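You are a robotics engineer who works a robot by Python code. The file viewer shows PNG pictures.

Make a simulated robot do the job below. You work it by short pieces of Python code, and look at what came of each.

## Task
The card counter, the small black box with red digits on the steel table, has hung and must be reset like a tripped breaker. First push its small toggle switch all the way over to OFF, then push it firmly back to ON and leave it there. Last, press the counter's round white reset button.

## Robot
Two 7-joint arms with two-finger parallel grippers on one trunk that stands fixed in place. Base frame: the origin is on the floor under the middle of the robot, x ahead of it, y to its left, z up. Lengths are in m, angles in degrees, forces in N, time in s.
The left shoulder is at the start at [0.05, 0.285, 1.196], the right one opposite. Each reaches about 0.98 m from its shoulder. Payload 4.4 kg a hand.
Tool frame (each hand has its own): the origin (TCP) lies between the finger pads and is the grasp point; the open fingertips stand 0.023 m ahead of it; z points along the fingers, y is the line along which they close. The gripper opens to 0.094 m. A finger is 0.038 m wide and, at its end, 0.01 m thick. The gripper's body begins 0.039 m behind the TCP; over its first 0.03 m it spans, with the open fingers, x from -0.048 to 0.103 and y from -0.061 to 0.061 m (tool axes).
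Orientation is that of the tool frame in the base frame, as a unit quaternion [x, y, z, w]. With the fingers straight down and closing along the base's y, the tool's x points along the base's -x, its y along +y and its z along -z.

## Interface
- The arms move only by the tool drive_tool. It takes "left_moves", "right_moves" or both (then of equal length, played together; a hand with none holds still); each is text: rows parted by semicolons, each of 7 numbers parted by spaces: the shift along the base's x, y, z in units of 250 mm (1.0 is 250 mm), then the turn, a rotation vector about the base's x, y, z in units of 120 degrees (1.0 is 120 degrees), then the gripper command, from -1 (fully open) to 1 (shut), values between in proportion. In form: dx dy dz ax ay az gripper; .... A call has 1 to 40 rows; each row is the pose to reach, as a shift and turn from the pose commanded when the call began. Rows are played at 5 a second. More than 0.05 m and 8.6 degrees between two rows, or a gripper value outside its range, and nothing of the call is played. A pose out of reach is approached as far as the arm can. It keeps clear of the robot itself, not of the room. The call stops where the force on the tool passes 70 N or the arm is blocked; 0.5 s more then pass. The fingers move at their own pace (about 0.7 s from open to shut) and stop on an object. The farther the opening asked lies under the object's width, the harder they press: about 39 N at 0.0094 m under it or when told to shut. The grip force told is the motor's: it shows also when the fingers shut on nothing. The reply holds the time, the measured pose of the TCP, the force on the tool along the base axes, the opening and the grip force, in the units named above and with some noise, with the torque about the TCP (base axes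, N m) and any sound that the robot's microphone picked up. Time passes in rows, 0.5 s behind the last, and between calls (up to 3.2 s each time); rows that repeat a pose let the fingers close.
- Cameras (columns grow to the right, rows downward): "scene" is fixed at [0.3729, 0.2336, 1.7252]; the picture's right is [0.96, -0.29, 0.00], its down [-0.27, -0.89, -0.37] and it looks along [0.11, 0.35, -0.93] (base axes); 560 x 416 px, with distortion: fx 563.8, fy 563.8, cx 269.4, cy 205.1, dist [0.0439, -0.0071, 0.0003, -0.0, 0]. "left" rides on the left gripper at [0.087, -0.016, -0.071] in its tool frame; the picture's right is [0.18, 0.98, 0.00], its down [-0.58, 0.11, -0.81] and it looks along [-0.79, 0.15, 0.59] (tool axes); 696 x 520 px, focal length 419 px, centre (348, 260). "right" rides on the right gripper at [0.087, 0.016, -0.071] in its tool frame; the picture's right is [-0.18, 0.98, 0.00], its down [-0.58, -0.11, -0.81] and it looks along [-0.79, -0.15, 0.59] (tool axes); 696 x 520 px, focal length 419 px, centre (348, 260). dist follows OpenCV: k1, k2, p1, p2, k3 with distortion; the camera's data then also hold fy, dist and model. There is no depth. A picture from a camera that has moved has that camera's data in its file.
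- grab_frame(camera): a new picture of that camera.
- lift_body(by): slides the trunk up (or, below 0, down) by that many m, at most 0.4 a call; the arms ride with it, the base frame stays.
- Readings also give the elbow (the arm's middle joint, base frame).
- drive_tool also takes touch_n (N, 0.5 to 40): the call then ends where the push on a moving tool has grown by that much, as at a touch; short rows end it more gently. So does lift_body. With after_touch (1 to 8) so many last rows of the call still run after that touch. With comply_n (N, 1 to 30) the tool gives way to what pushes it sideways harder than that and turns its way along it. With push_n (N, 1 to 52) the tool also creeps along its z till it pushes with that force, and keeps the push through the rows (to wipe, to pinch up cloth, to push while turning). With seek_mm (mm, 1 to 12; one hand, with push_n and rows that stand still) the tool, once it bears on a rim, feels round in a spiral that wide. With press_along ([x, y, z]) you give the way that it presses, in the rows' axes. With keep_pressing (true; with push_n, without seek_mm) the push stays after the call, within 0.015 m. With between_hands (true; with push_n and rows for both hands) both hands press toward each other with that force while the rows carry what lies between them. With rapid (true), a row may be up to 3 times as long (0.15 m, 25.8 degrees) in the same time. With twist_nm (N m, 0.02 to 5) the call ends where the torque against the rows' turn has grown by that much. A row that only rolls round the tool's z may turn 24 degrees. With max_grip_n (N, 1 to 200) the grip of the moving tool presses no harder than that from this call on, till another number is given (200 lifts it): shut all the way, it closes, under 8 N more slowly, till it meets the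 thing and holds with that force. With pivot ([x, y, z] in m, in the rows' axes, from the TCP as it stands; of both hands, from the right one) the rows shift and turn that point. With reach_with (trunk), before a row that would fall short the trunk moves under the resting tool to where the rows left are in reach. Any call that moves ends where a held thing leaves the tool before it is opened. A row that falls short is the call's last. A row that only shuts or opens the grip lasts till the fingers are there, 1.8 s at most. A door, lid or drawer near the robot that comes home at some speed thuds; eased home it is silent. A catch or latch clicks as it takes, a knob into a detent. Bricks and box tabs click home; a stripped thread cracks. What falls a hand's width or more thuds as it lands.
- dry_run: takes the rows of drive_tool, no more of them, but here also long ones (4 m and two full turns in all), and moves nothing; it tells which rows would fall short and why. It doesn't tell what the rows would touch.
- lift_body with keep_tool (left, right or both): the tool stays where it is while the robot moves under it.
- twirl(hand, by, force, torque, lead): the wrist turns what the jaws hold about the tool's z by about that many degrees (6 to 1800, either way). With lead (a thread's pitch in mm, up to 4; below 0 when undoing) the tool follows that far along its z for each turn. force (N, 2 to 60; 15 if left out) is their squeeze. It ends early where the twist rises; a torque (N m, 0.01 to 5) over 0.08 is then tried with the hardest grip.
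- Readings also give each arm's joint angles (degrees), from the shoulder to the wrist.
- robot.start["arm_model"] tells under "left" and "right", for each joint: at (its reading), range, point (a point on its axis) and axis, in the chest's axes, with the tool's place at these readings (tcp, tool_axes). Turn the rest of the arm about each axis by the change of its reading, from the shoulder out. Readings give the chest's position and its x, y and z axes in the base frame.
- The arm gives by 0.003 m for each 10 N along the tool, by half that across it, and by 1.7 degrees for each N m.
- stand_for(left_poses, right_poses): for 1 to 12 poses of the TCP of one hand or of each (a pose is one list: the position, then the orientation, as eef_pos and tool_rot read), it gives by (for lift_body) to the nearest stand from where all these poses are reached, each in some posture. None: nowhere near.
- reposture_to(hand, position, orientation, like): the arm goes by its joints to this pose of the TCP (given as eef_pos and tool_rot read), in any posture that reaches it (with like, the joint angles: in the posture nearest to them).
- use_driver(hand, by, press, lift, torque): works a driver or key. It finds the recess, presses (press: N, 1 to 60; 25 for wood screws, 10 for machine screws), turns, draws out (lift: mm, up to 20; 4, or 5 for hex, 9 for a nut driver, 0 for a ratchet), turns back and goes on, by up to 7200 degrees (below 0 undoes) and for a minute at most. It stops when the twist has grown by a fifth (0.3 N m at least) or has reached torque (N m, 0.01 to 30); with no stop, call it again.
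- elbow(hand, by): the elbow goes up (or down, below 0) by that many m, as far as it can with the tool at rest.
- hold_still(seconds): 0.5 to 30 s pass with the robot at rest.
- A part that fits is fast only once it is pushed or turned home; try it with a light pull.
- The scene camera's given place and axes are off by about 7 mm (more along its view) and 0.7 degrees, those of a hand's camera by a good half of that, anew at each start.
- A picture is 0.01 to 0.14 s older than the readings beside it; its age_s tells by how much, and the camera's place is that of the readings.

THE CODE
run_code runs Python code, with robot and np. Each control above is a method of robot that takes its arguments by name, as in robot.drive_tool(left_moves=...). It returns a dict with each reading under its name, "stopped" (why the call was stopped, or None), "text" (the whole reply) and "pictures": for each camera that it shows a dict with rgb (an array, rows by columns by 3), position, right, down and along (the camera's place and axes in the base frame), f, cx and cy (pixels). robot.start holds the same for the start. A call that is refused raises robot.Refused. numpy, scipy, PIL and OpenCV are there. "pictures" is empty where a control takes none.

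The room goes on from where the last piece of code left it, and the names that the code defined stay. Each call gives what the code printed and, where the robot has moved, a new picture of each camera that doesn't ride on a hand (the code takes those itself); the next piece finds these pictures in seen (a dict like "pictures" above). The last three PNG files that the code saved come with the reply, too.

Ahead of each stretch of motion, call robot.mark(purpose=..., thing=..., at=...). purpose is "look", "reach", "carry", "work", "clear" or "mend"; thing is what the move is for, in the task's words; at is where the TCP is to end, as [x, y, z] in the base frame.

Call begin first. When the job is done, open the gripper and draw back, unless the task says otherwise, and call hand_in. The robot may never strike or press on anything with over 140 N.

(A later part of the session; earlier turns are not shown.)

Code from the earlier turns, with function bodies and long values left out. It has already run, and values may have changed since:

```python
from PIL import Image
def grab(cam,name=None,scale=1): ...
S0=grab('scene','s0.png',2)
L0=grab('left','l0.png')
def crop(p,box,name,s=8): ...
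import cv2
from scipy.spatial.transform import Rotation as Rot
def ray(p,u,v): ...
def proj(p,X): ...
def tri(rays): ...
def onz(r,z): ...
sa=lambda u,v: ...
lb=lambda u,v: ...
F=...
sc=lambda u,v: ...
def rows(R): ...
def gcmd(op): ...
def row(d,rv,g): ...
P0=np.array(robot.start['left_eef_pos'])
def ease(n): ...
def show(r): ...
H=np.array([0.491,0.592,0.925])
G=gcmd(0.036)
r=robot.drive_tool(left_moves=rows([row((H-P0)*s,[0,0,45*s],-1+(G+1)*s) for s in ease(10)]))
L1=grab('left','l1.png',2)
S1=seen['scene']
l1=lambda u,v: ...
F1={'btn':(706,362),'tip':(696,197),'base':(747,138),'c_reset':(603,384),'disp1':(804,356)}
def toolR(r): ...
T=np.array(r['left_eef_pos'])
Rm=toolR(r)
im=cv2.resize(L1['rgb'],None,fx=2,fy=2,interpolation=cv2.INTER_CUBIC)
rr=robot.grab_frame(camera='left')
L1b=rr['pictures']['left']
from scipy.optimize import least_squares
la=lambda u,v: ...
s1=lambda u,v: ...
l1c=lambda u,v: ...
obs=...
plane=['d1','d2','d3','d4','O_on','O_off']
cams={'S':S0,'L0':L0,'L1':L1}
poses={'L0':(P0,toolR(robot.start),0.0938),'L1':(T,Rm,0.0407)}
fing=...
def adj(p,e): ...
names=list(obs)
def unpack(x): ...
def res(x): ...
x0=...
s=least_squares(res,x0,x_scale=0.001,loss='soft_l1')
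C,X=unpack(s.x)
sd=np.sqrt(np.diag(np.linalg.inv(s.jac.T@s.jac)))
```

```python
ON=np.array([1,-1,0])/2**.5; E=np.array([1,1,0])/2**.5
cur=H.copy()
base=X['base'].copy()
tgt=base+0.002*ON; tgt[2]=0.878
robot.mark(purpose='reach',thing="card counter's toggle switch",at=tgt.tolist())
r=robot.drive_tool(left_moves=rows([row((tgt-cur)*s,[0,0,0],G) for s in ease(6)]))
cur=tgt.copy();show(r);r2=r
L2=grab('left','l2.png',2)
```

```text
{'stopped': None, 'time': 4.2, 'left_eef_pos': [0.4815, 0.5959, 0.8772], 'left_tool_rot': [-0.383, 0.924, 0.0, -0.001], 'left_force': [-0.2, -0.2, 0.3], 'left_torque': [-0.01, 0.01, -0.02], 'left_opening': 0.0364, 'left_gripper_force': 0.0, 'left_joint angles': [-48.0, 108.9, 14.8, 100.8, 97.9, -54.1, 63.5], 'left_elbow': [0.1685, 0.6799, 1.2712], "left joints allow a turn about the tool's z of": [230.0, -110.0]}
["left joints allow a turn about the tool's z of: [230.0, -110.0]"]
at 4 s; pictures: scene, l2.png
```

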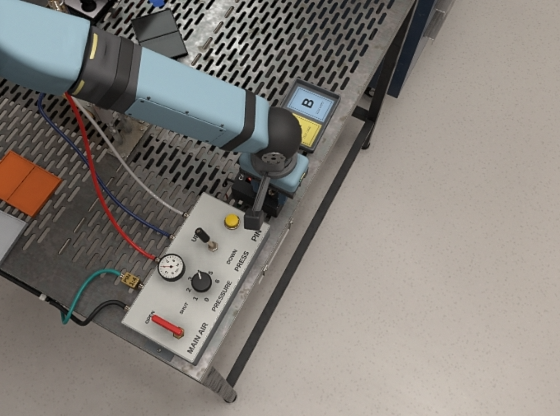

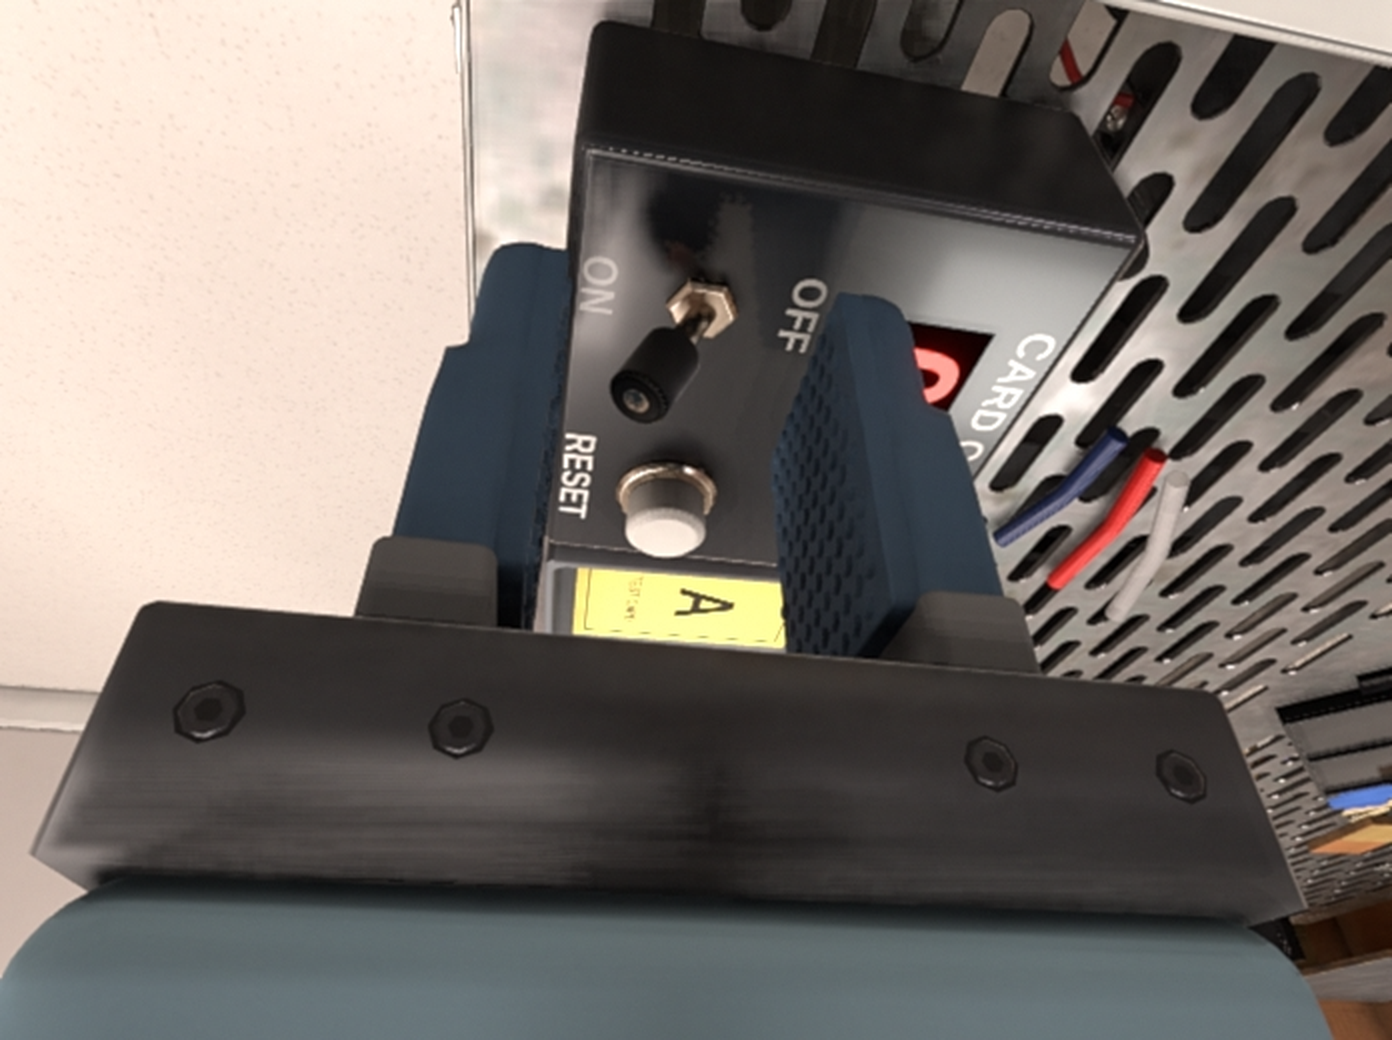

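```python
crop(L2,(270,120,450,300),'a.png',6)
h=lambda u,v:(u/2,v/2)
cams['L2']=L2; poses['L2']=(np.array(r2['left_eef_pos']),toolR(r2),0.0364)
add={'btn':h(664,535),'tip':h(637,400),'base':h(702,311),'c_on':h(588,152),'c_reset':h(550,542),'d4':h(994,334),'O_on':h(600,271),'O_off':h(809,292),'redend':h(1056,585),'cf':h(1137,241)}
for k,v in add.items(): obs[k].append(('L2',v)); print(k,v,proj(adj(L2,s.x[6:12]),X[k]))
fing+=[('L2',(1,1),h(838,293)),('L2',(-1,1),h(772,462))]
s=least_squares(res,s.x,x_scale=0.001,loss='soft_l1');C,X=unpack(s.x)
sd=np.sqrt(np.diag(np.linalg.inv(s.jac.T@s.jac)))
print(s.cost,s.x[:16])
for i,n in enumerate(names):print(n,X[n],sd[16+3*i:19+3*i])
t2=poses['L2'][0]
for n in('base','tip','btn'):print(n,'ON',(X[n]-t2)@ON,'E',(X[n]-t2)@E,'z',X[n][2]-t2[2])
```

```text
btn (332.0, 267.5) [331.4637 271.1168]
tip (318.5, 200.0) [316.3118 205.1109]
base (351.0, 155.5) [349.1183 162.6837]
c_on (294.0, 76.0) [290.3651  79.3958]
c_reset (275.0, 271.0) [274.5359 273.5603]
d4 (497.0, 167.0) [494.0563 172.1453]
O_on (300.0, 135.5) [298.6202 141.0208]
O_off (404.5, 146.0) [402.5675 151.6015]
redend (528.0, 292.5) [527.5295 294.5173]
cf (568.5, 120.5) [564.5699 124.6305]
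22.16347622088267 [-0.0008  0.0001 -0.0095  0.002  -0.0077 -0.0024  0.0002  0.0019 -0.0013
  0.0158  0.0117  0.0053  0.0179  0.0004  0.0229  0.8353]
btn [0.514  0.6343 0.8481] [0.0009 0.0014 0.0019]
tip [0.4882 0.5912 0.8596] [0.0008 0.001  0.0018]
base [0.481  0.5991 0.8359] [0.0008 0.0011 0.0021]
c_on [0.479  0.5663 0.835 ] [0.0014 0.0014 0.0033]
c_reset [0.5466 0.634  0.8365] [0.0013 0.0015 0.0021]
d1 [0.4985 0.656  0.8353] [0.0006 0.0011 0.0016]
d2 [0.482  0.6726 0.8353] [0.0009 0.0012 0.0016]
d3 [0.4589 0.6161 0.8353] [0.0006 0.0009 0.0016]
d4 [0.4418 0.6328 0.8353] [0.0005 0.0009 0.0016]
cf [0.4165 0.6279 0.8346] [0.0006 0.001  0.0017]
O_on [0.4905 0.5833 0.8353] [0.0007 0.0009 0.0016]
O_off [0.4644 0.6064 0.8353] [0.0006 0.0009 0.0016]
pan [0.4599 0.5402 0.8381] [0.0016 0.0013 0.0035]
yel [0.4005 0.562  0.8544] [0.0015 0.0018 0.0046]
redend [0.4619 0.782  0.8017] [0.0013 0.0041 0.0035]
base ON -0.0025579404345944757 E 0.0019155013560542566 z -0.04128542713153838
tip ON 0.008010235879586367 E 0.0014218732288824678 z -0.017609055435990006
btn ON -0.004158787400996639 E 0.05013184990483953 z -0.029071719898065895
at 4 s; pictures: a.png
```

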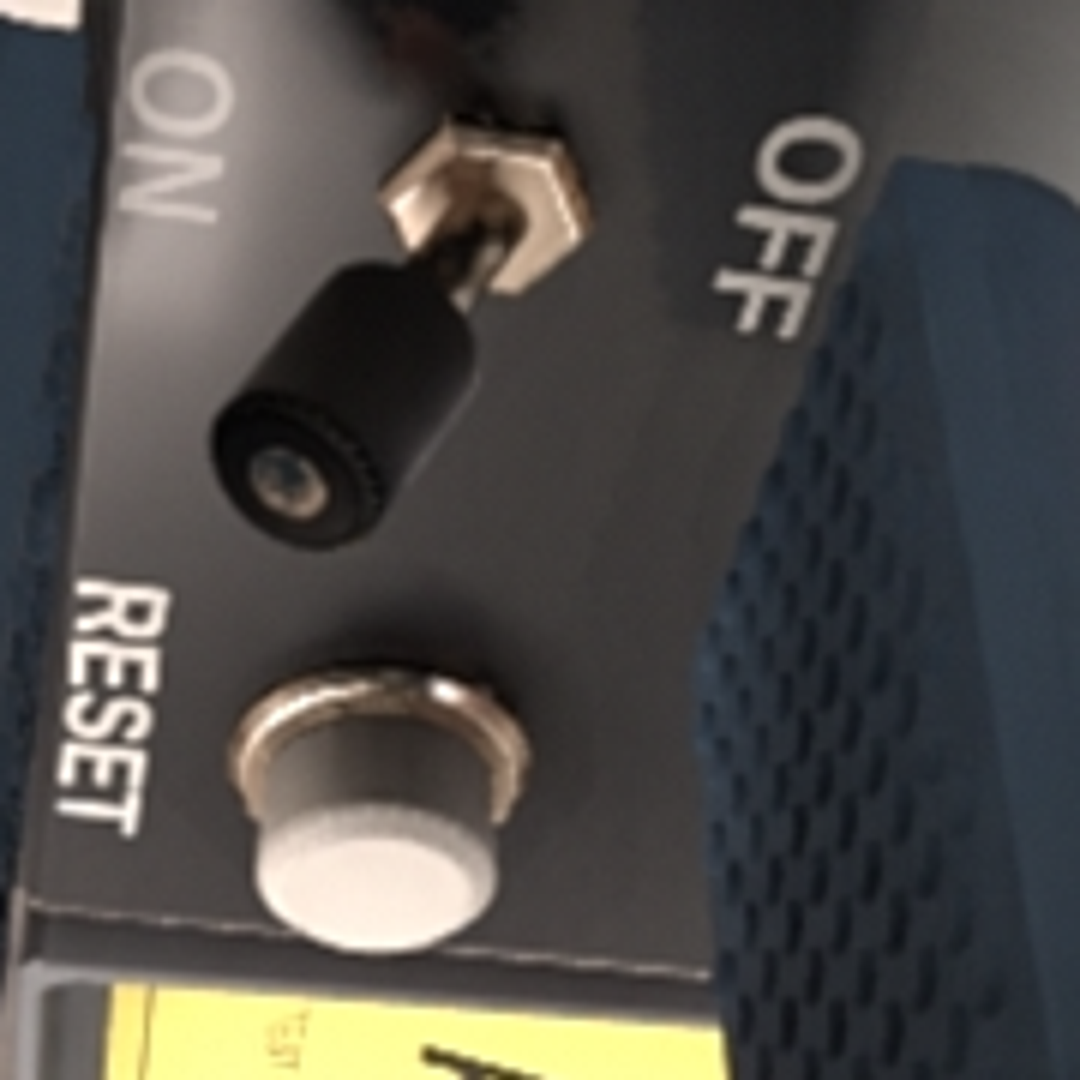

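```python
def fit(x0=None,verbose=True):
    Ls=[k for k in cams if k!='S'];nL=len(Ls);off=16+6*nL
    def unp(x):
        C={'S':adj(cams['S'],x[:6])};PP={}
        for i,k in enumerate(Ls):
            e=x[16+6*i:22+6*i];t,R_,op=poses[k];dR=Rot.from_rotvec(e[3:]).as_matrix()
            q=adj(cams[k],x[6:12]);q0=dict(q)
            q['position']=t+e[:3]+dR@(q['position']-t)
            for a in('right','down','along'):q[a]=dR@q[a]
            C[k]=q;PP[k]=q0
        return C,PP,dict(zip(names,x[off:].reshape(-1,3)))
    def rs(x):
        C,PP,X=unp(x);o=[]
        o+=list(x[:3]/[0.004,0.004,0.007])+list(x[3:6]/np.radians(0.45))+list(x[6:9]/0.0025)+list(x[9:12]/np.radians(0.3))
        o+=[(x[12]-0.018)/0.001,(x[13]-0.0005)/0.001,(x[14]-0.0225)/0.001]
        for i in range(nL):o+=list(x[16+6*i:19+6*i]/0.0007)+list(x[19+6*i:22+6*i]/np.radians(0.1))
        for n in names:
            for c,uv in obs[n]: o+=list((proj(C[c],X[n])-uv)/((0.6 if c=='S' else 0.8)*(3 if n in('redend','cf','c_on','c_reset','base') else 1)))
        for n in plane:o.append((X[n][2]-x[15])/0.0003)
        for c,(sx,sy),uv in fing:
            t,R_,op=poses[c];o+=list((proj(PP[c],t+R_@np.array([sx*x[12],sy*(op/2+x[13]),x[14]]))-uv)/2)
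        return np.array(o)
    x0=np.r_[s.x[:16],np.zeros(6*nL),np.concatenate([X[n] for n in names])]
    q=least_squares(rs,x0,x_scale=0.001);C_,_,X_=unp(q.x)
    sd=np.sqrt(np.diag(np.linalg.inv(q.jac.T@q.jac)))
    print(q.cost,q.x[:16],q.x[16:off].reshape(-1,6))
    for i,n in enumerate(names):print(n,X_[n],sd[off+3*i:off+3+3*i])
    return q,C_,X_
q,C,X=fit()
for n in('base','tip','btn'):print(n,'ON',(X[n]-t2)@ON,'E',(X[n]-t2)@E,'z',X[n][2]-t2[2])
```

```text
11.968913738114523 [-0.0018  0.0001 -0.0017  0.001  -0.0065 -0.0013  0.0012  0.0009 -0.002
  0.0062  0.0047  0.0015  0.0181  0.0004  0.0228  0.8403] [[-0.0004  0.0004 -0.0001  0.0004  0.0005  0.0003]
 [-0.0004 -0.0006 -0.0002 -0.0004  0.0002  0.0001]
 [ 0.0008  0.0002  0.0003  0.0001 -0.0001  0.0001]]
btn [0.5123 0.6306 0.8527] [0.0013 0.0016 0.0021]
tip [0.4865 0.5883 0.8641] [0.0011 0.0012 0.0021]
base [0.4797 0.5956 0.842 ] [0.0018 0.0025 0.0043]
c_on [0.4776 0.5642 0.8411] [0.0035 0.0031 0.0078]
c_reset [0.5443 0.6305 0.8414] [0.0031 0.0031 0.004 ]
d1 [0.4973 0.6518 0.8403] [0.001  0.0015 0.002 ]
d2 [0.4813 0.6682 0.8403] [0.0011 0.0016 0.002 ]
d3 [0.4585 0.6126 0.8403] [0.0009 0.0012 0.002 ]
d4 [0.4421 0.6289 0.8403] [0.0008 0.0013 0.0019]
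cf [0.4176 0.6253 0.8378] [0.0009 0.0021 0.0029]
O_on [0.4892 0.5809 0.8403] [0.001 0.001 0.002]
O_off [0.4639 0.6033 0.8403] [0.0008 0.0012 0.002 ]
pan [0.4594 0.5381 0.843 ] [0.0017 0.0014 0.0036]
yel [0.4008 0.5599 0.8582] [0.0015 0.0018 0.0044]
redend [0.4627 0.7765 0.8061] [0.0015 0.0042 0.0036]
base ON -0.0010693683702335261 E -0.0015197643949053437 z -0.03521789771628403
tip ON 0.008869618587284299 E -0.0018129763731345395 z -0.01305081122946583
btn ON -0.002773398369180018 E 0.04630735164274949 z -0.02451872037081726
at 4 s; pictures: none, as the robot has not moved
```

```python
ds=[0.002,0.004,0.006,0.008,0.010,0.012,0.014,0.0155,0.017,0.018,0.019,0.020,0.021,0.022,0.023,0.024,0.025]
robot.mark(purpose='work',thing="card counter's toggle switch",at=(t2-0.021*ON+[0,0,-0.003]).tolist())
r=robot.drive_tool(left_moves=rows([row(-d*ON+np.array([0,0,-0.003*min(1,d/0.004)]),[0,0,0],G) for d in ds]),touch_n=9)
show(r);r3=r
print('travel',(np.array(r['left_eef_pos'])-t2)@ON,'F',np.array(r['left_force'])@ON)
L3=grab('left','l3.png',2)
```

```text
{'stopped': None, 'time': 7.8, 'left_eef_pos': [0.4659, 0.6111, 0.8742], 'left_tool_rot': [-0.383, 0.924, -0.002, -0.001], 'left_force': [5.5, -5.0, -1.4], 'left_torque': [-0.08, -0.06, 0.0], 'left_opening': 0.037, 'left_gripper_force': 4.1, 'left_joint angles': [-44.1, 105.0, 12.1, 101.3, 95.6, -55.7, 61.8], 'left_elbow': [0.1401, 0.6904, 1.2607], "left joints allow a turn about the tool's z of": [230.0, -110.0]}
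["left joints allow a turn about the tool's z of: [230.0, -110.0]", 'heard: click']
travel -0.02177888886054566 F 7.424621202458749
at 8 s; pictures: scene, l3.png
```

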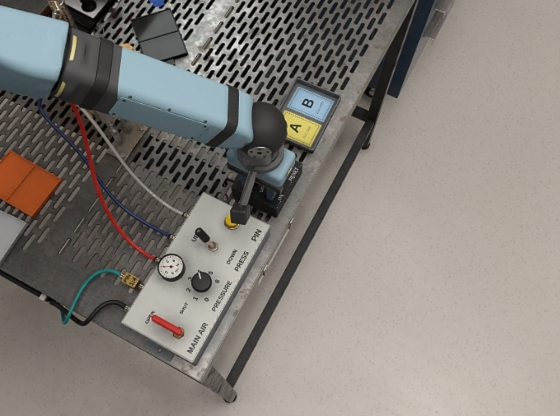

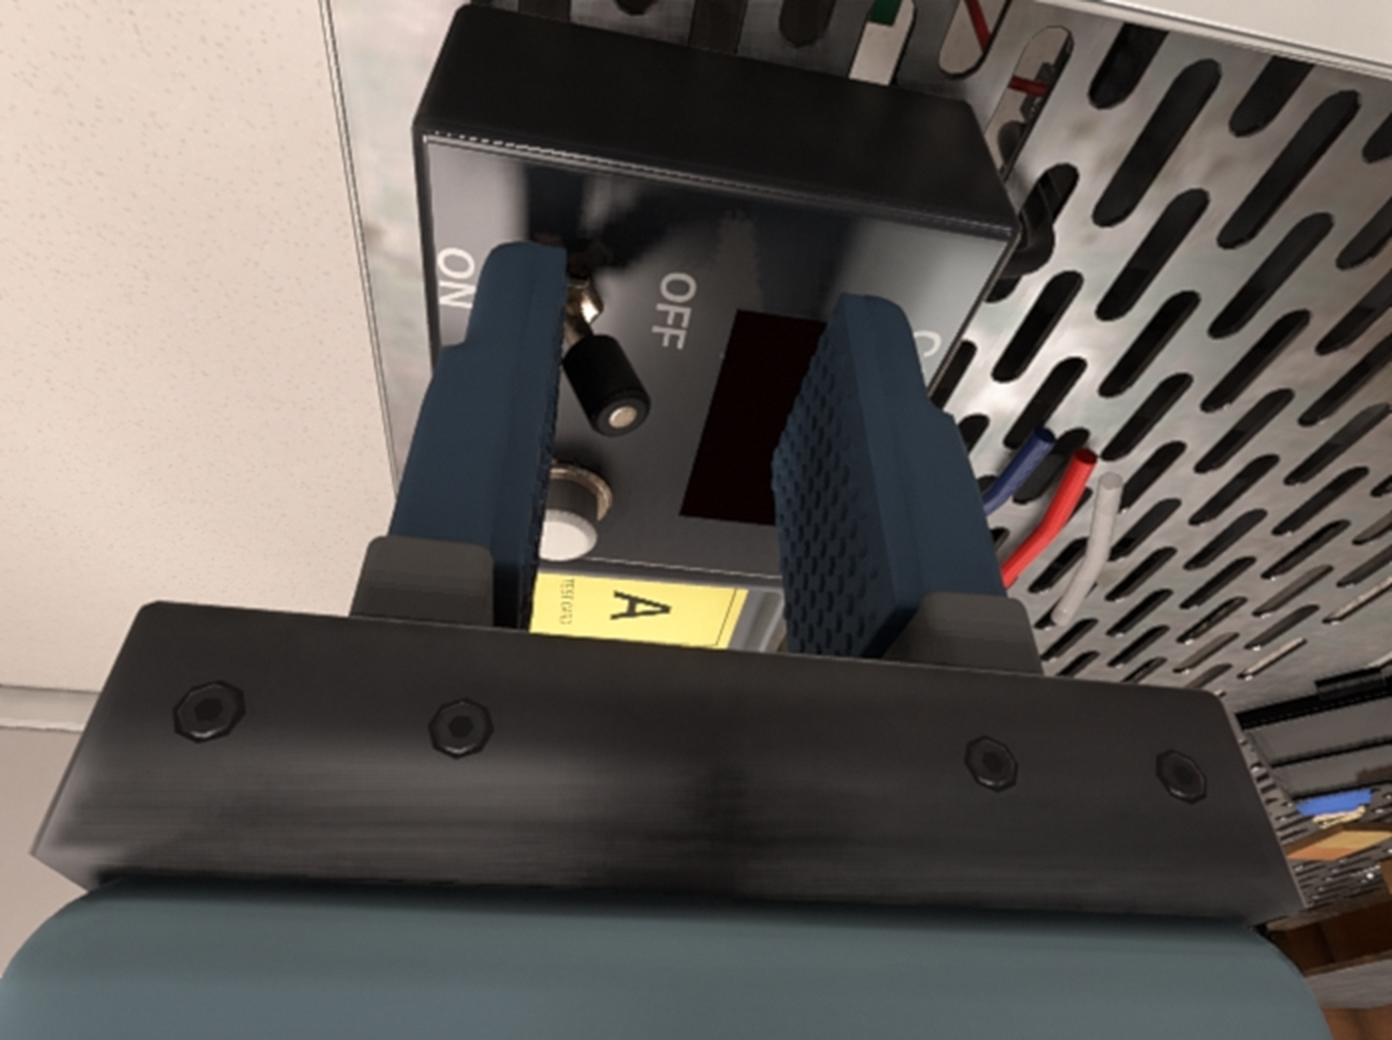

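```python
def onE(p,uv,ref):
    o,d=ray(adj(p,q.x[6:12]),*uv);return o+d*((ref-o)@E)/(d@E)
tOFF=onE(L3,h(623,415),X['tip']);tON=onE(L2,h(637,400),X['tip'])
for n,t in(('off',tOFF),('on',tON)):print(n,t,(t-X['base'])@ON,t[2]-X['base'][2])
for n in('O_off','O_on','d3','d1','base'):print(n,proj(adj(L3,q.x[6:12]),X[n])*2,proj(adj(L2,q.x[6:12]),X[n])*2)
t3=np.array(r3['left_eef_pos']);print('tcp rel base',(t3-X['base'])@ON)
crop(L3,(230,110,380,290),'a.png',6)
```

```text
off [0.4724 0.6024 0.8638] -0.009919682523281584 0.021803092297711713
on [0.4861 0.5888 0.8631] 0.00934910768885233 0.021076505246670818
O_off [677.2917 287.2716] [805.3015 297.1195]
O_on [456.0725 264.831 ] [596.6474 275.9898]
d3 [738.3499 311.1707] [860.4223 319.7425]
d1 [680.8025 515.7691] [775.4326 515.8291]
base [566.6862 307.5959] [698.2966 316.6036]
tcp rel base -0.020709520490312133
at 8 s; pictures: a.png
```

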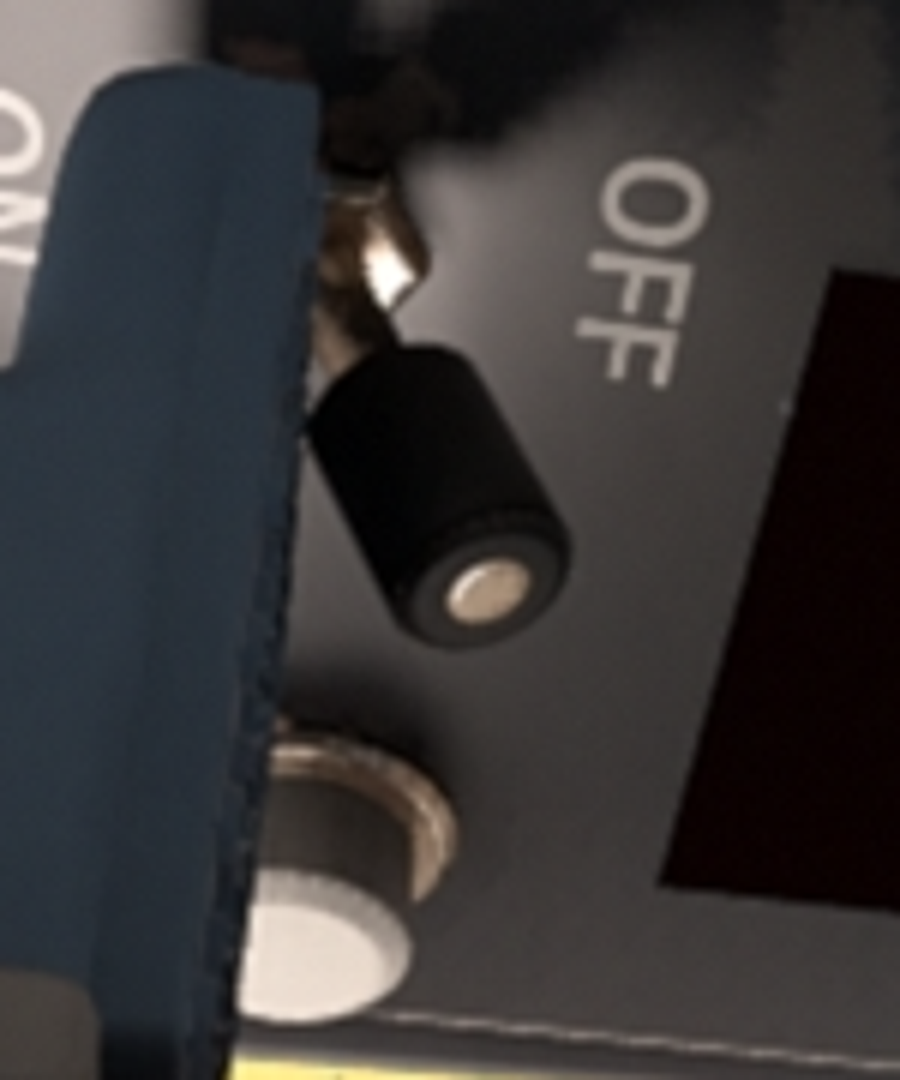

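```python
ds=[0.003,0.008,0.013,0.018,0.023,0.027,0.030,0.033,0.036,0.0385,0.0405,0.042,0.0435,0.045,0.046,0.047]
robot.mark(purpose='work',thing="card counter's toggle switch",at=(t3+0.042*ON).tolist())
r=robot.drive_tool(left_moves=rows([row(d*ON,[0,0,0],G) for d in ds]),touch_n=20)
show(r);r4=r
t4=np.array(r['left_eef_pos'])
print('rel base',(t4-X['base'])@ON,'F',np.array(r['left_force'])@ON)
L4=grab('left','l4.png',2)
```

```text
{'stopped': None, 'time': 11.4, 'left_eef_pos': [0.4935, 0.5822, 0.8734], 'left_tool_rot': [-0.384, 0.923, 0.005, -0.005], 'left_force': [-11.0, 9.4, 0.3], 'left_torque': [0.21, 0.21, -0.03], 'left_opening': 0.0382, 'left_gripper_force': 7.2, 'left_joint angles': [-51.7, 112.5, 16.7, 100.0, 99.7, -52.6, 65.2], 'left_elbow': [0.1898, 0.6733, 1.2792], "left joints allow a turn about the tool's z of": [230.0, -110.0]}
["left joints allow a turn about the tool's z of: [230.0, -110.0]", 'heard: click']
rel base 0.019242012646727757 F -14.424978336205568
at 11 s; pictures: scene, l4.png
```

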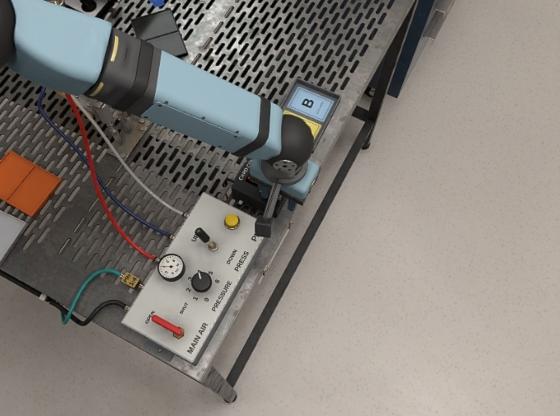

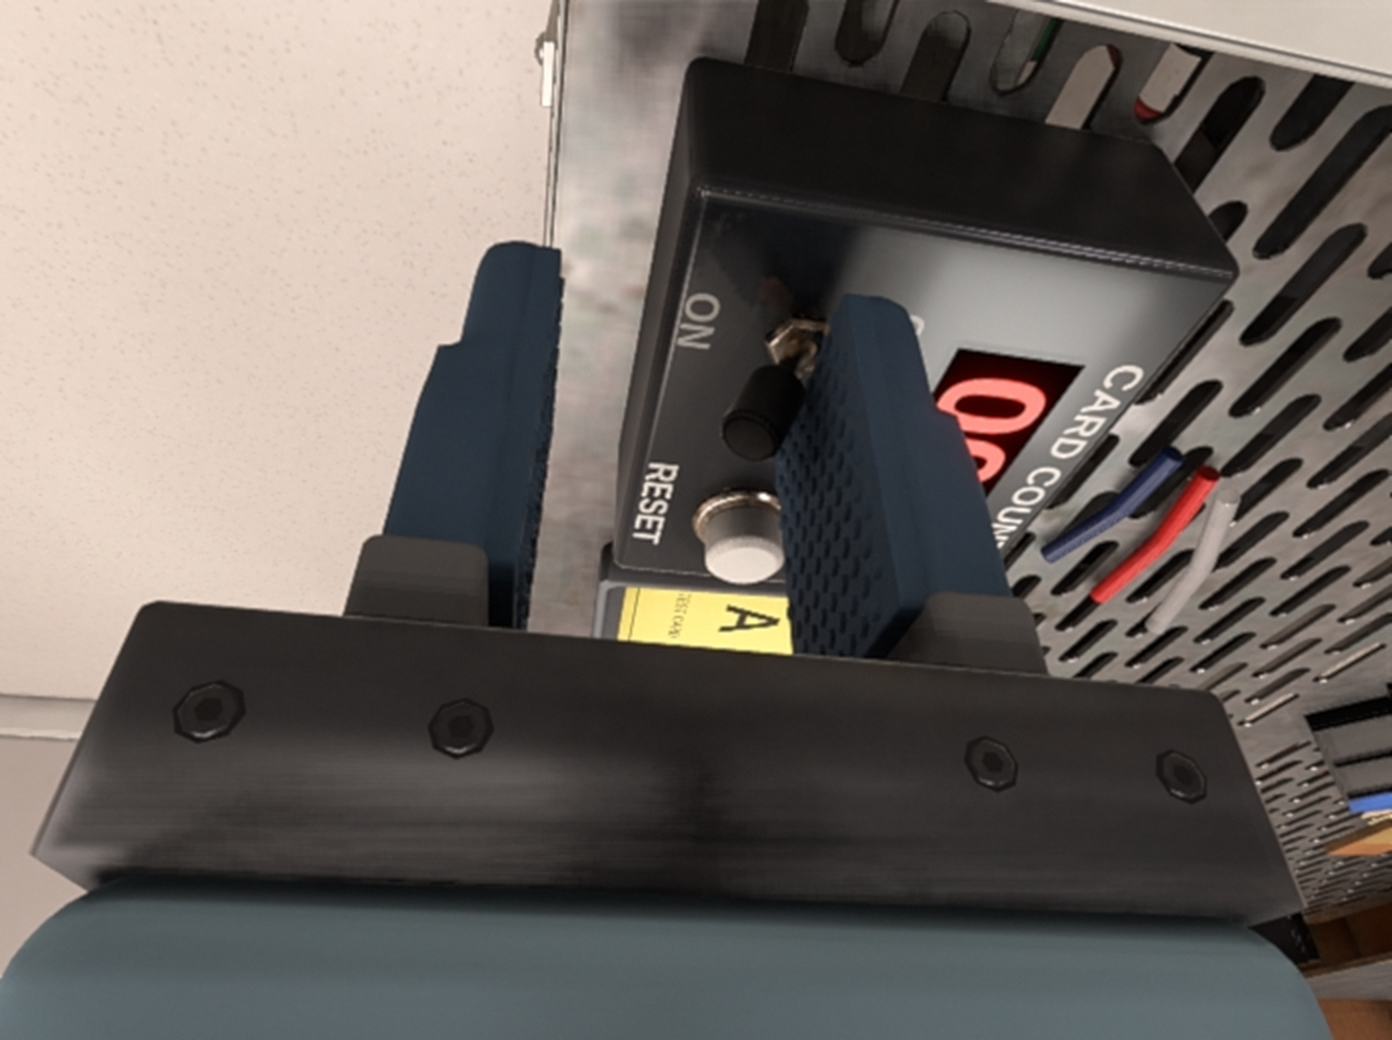

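```python
cmd=cur+np.array([0.001,0.0012,-0.0007])+0.022*ON+np.array([0,0,-0.003])
BT=np.array([0.5128,0.6315,0.852])
dB=BT-cmd;a,b=dB@ON,dB@E;print(cmd,a,b)
Z=np.array([0,0,1.])
path=[(-0.005,0,0,G),(-0.010,0.002,0.006,G),(-0.016,0.009,0.016,G),(-0.021,0.021,0.023,G),(a+0.002,0.034,0.024,0.7),(a+0.0005,b-0.005,0.022,1),(a,b-0.001,0.018,1),(a,b,0.014,1)]
end=cmd+a*ON+b*E+0.014*Z
robot.mark(purpose='reach',thing="counter's round white reset button",at=end.tolist())
r=robot.drive_tool(left_moves=rows([row(p*ON+e*E+z*Z,[0,0,0],g) for p,e,z,g in path]))
cmd=end;show(r);r5=r
L5=grab('left')
im=cv2.resize(L5['rgb'],None,fx=2,fy=2,interpolation=cv2.INTER_CUBIC)
for n in('btn','tip','base','O_on','O_off','d3'):
    u=proj(adj(L5,q.x[6:12]),X[n])*2;cv2.circle(im,tuple(int(x) for x in u),3,(0,255,0),-1)
Image.fromarray(im).save('l5.png')
```

```text
[0.4971 0.5788 0.8743] -0.026169321350430964 0.048328046460202854
{'stopped': None, 'time': 13.3, 'left_eef_pos': [0.513, 0.6326, 0.8893], 'left_tool_rot': [-0.381, 0.924, -0.001, -0.002], 'left_force': [0.8, -0.5, -1.1], 'left_torque': [-0.01, 0.0, 0.0], 'left_opening': 0.0, 'left_gripper_force': 28.5, 'left_joint angles': [-51.4, 111.0, 18.1, 92.5, 104.3, -55.2, 55.4], 'left_elbow': [0.183, 0.6742, 1.2737], "left joints allow a turn about the tool's z of": [230.0, -120.0]}
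["left joints allow a turn about the tool's z of: [230.0, -120.0]"]
at 13 s; pictures: scene, l5.png
```

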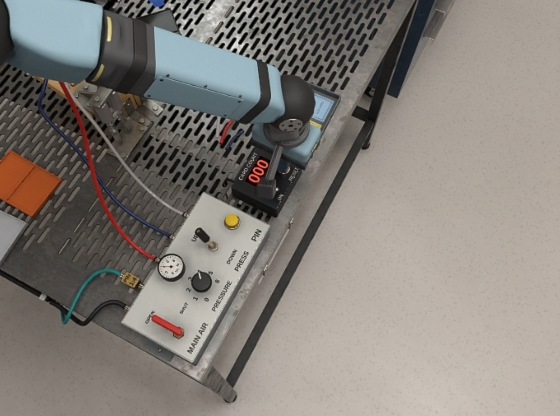

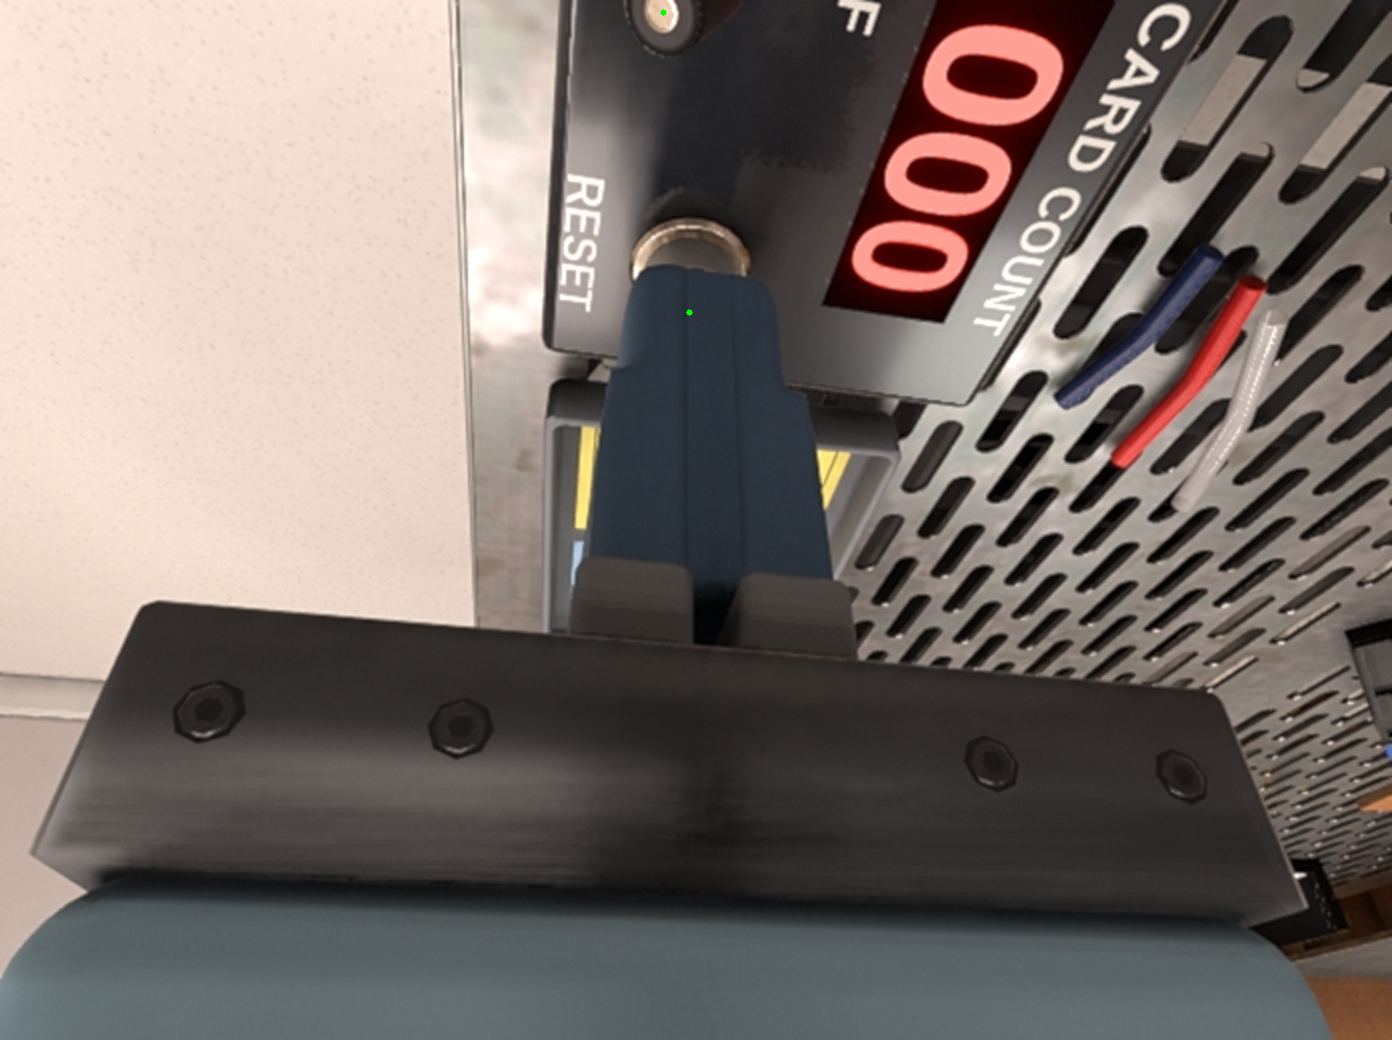

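```python
ds=[0.003,0.007,0.010,0.012,0.014,0.0155,0.017,0.0185,0.020,0.021,0.022,0.023,0.024,0.025,0.026]
robot.mark(purpose='work',thing="counter's round white reset button",at=[0.513,0.632,0.871])
r=robot.drive_tool(left_moves=rows([row(-d*Z,[0,0,0],1) for d in ds]),touch_n=10)
show(r);r6=r
L6=grab('left','l6.png',2)
```

```text
{'stopped': "stopped in row 11 (left hand): the force on the tool changed by as much as was asked; the commanded pose now lies on the row's line, as far along as the tool got", 'time': 16.0, 'left_eef_pos': [0.512, 0.6305, 0.8734], 'left_tool_rot': [-0.382, 0.924, -0.001, -0.001], 'left_force': [0.4, 0.4, 2.3], 'left_torque': [0.03, 0.01, 0.0], 'left_opening': 0.0, 'left_gripper_force': 28.4, 'left_joint angles': [-54.2, 111.9, 18.5, 91.8, 104.5, -52.9, 55.6], 'left_elbow': [0.1927, 0.6748, 1.2754], "left joints allow a turn about the tool's z of": [230.0, -150.0]}
["left joints allow a turn about the tool's z of: [230.0, -150.0]", 'heard: click', "stopped in row 11 (left hand): the force on the tool changed by as much as was asked; the commanded pose now lies on the row's line, as far along as the tool got"]
at 16 s; pictures: scene, l6.png
```

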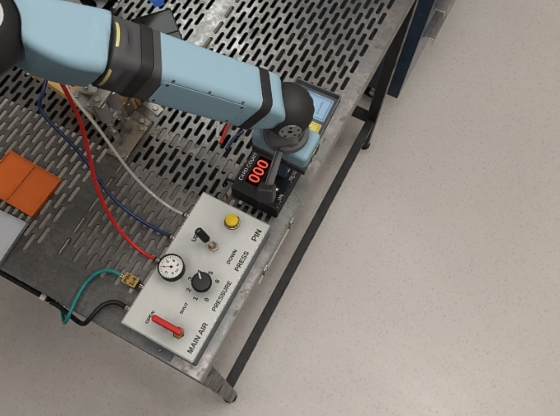

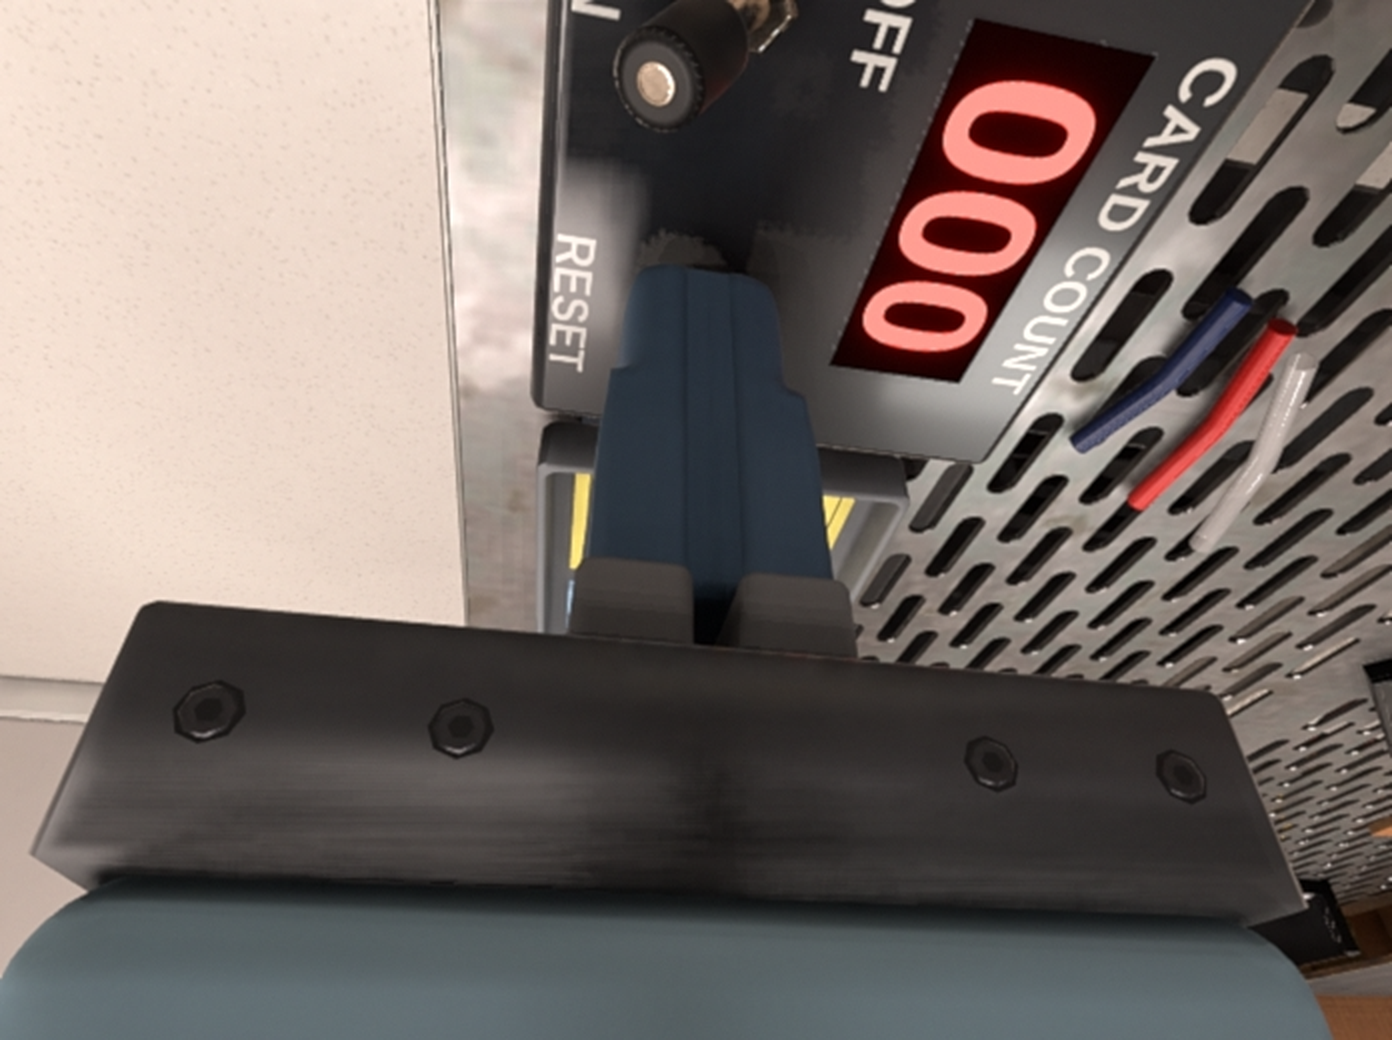

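```python
t6=np.array(r6['left_eef_pos'])
path=[((0,0,0.008),1),((0,0,0.028),1),((-0.006,-0.008,0.058),0.2),((-0.018,-0.024,0.09),-0.6),((-0.034,-0.045,0.117),-1),((-0.047,-0.062,0.133),-1),((-0.052,-0.069,0.138),-1)]
robot.mark(purpose='clear',thing='card counter',at=(t6+path[-1][0]).tolist())
r=robot.drive_tool(left_moves=rows([row(d,[0,0,0],g) for d,g in path]))
show(r)
L7=grab('left','l7.png',2)
S7=grab('scene','s7.png',2)
print('tip now',proj(adj(L7,q.x[6:12]),X['tip'])*2,'btn',proj(adj(L7,q.x[6:12]),X['btn'])*2)
```

```text
{'stopped': None, 'time': 17.9, 'left_eef_pos': [0.4597, 0.5612, 1.0098], 'left_tool_rot': [-0.382, 0.924, 0.0, 0.0], 'left_force': [-0.4, -0.5, -0.6], 'left_torque': [0.01, -0.07, 0.0], 'left_opening': 0.0939, 'left_gripper_force': 0.1, 'left_joint angles': [-18.6, 100.5, 8.3, 111.5, 95.6, -76.6, 68.2], 'left_elbow': [0.0928, 0.6953, 1.2611], "left joints allow a turn about the tool's z of": [240.0, -100.0]}
["left joints allow a turn about the tool's z of: [240.0, -100.0]"]
tip now [666.5839 156.7498] btn [678.7503 278.7653]
at 18 s; pictures: scene, l7.png, s7.png
```

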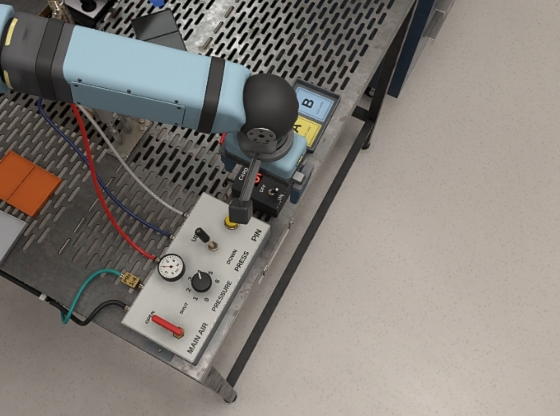

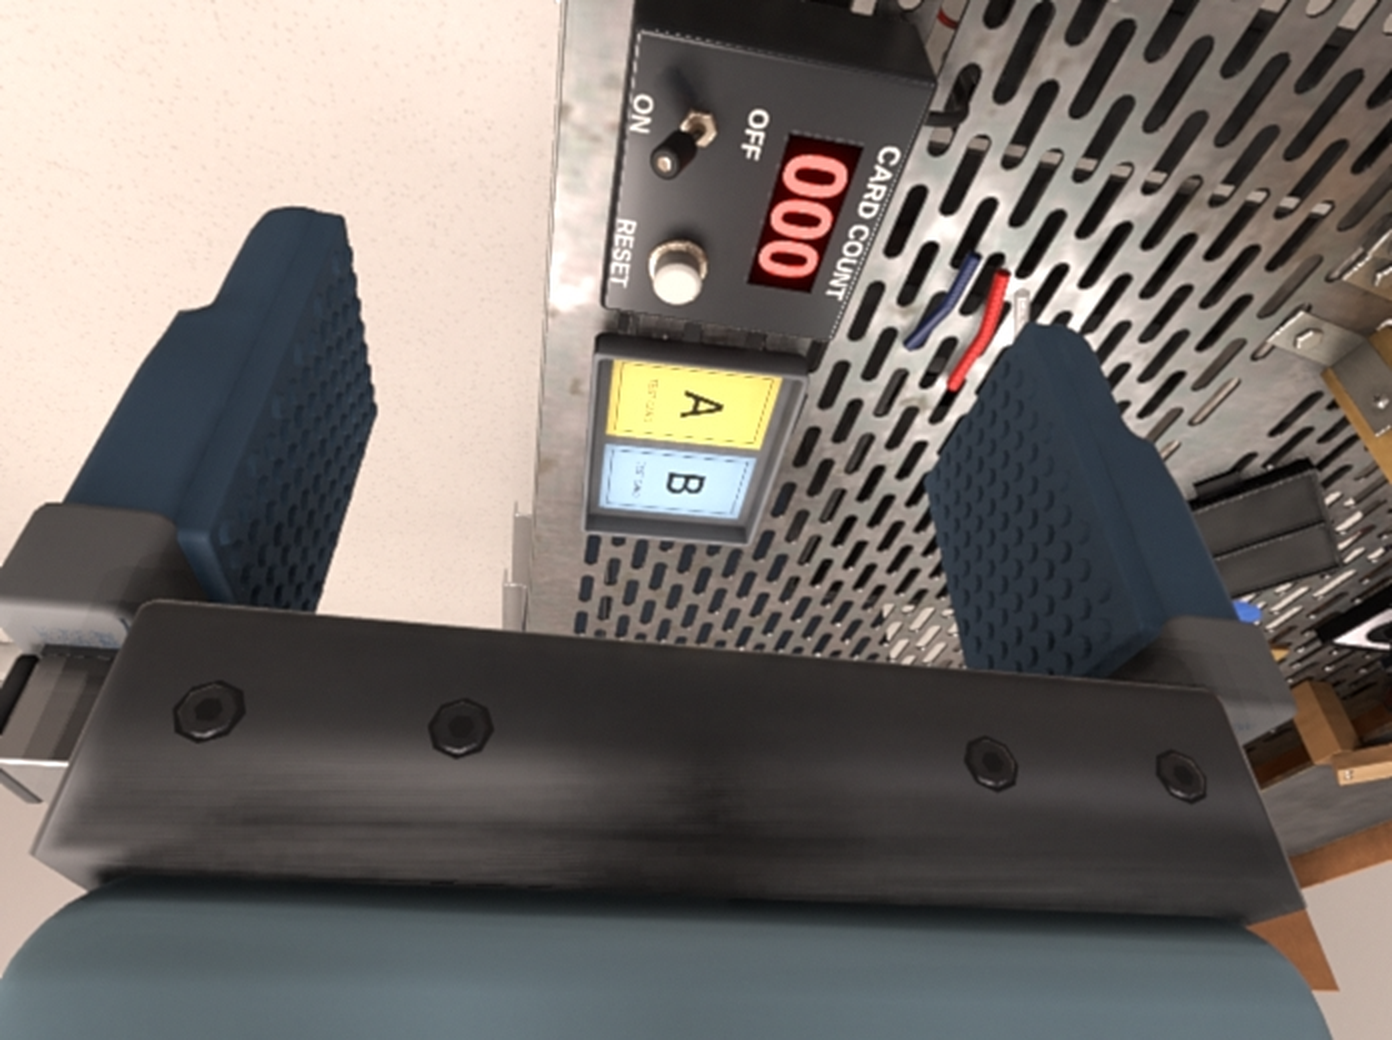

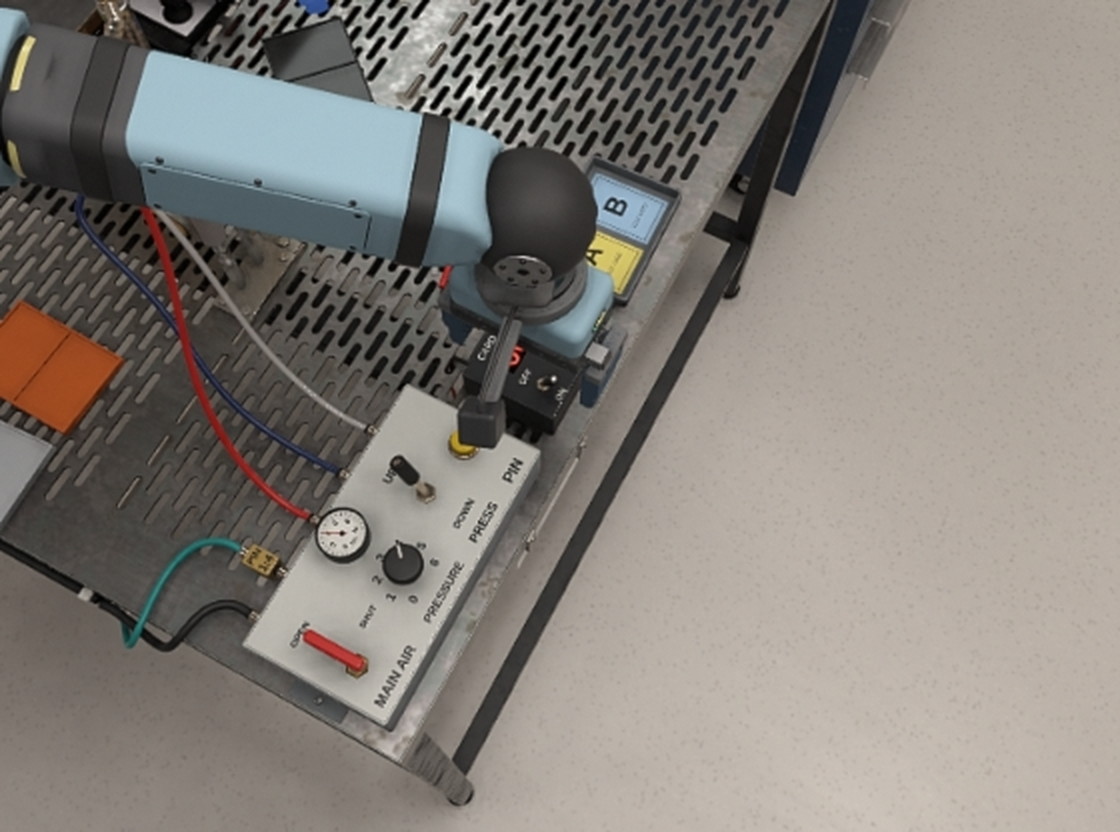

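Request:
hand_in()

```text
Handed in.
```

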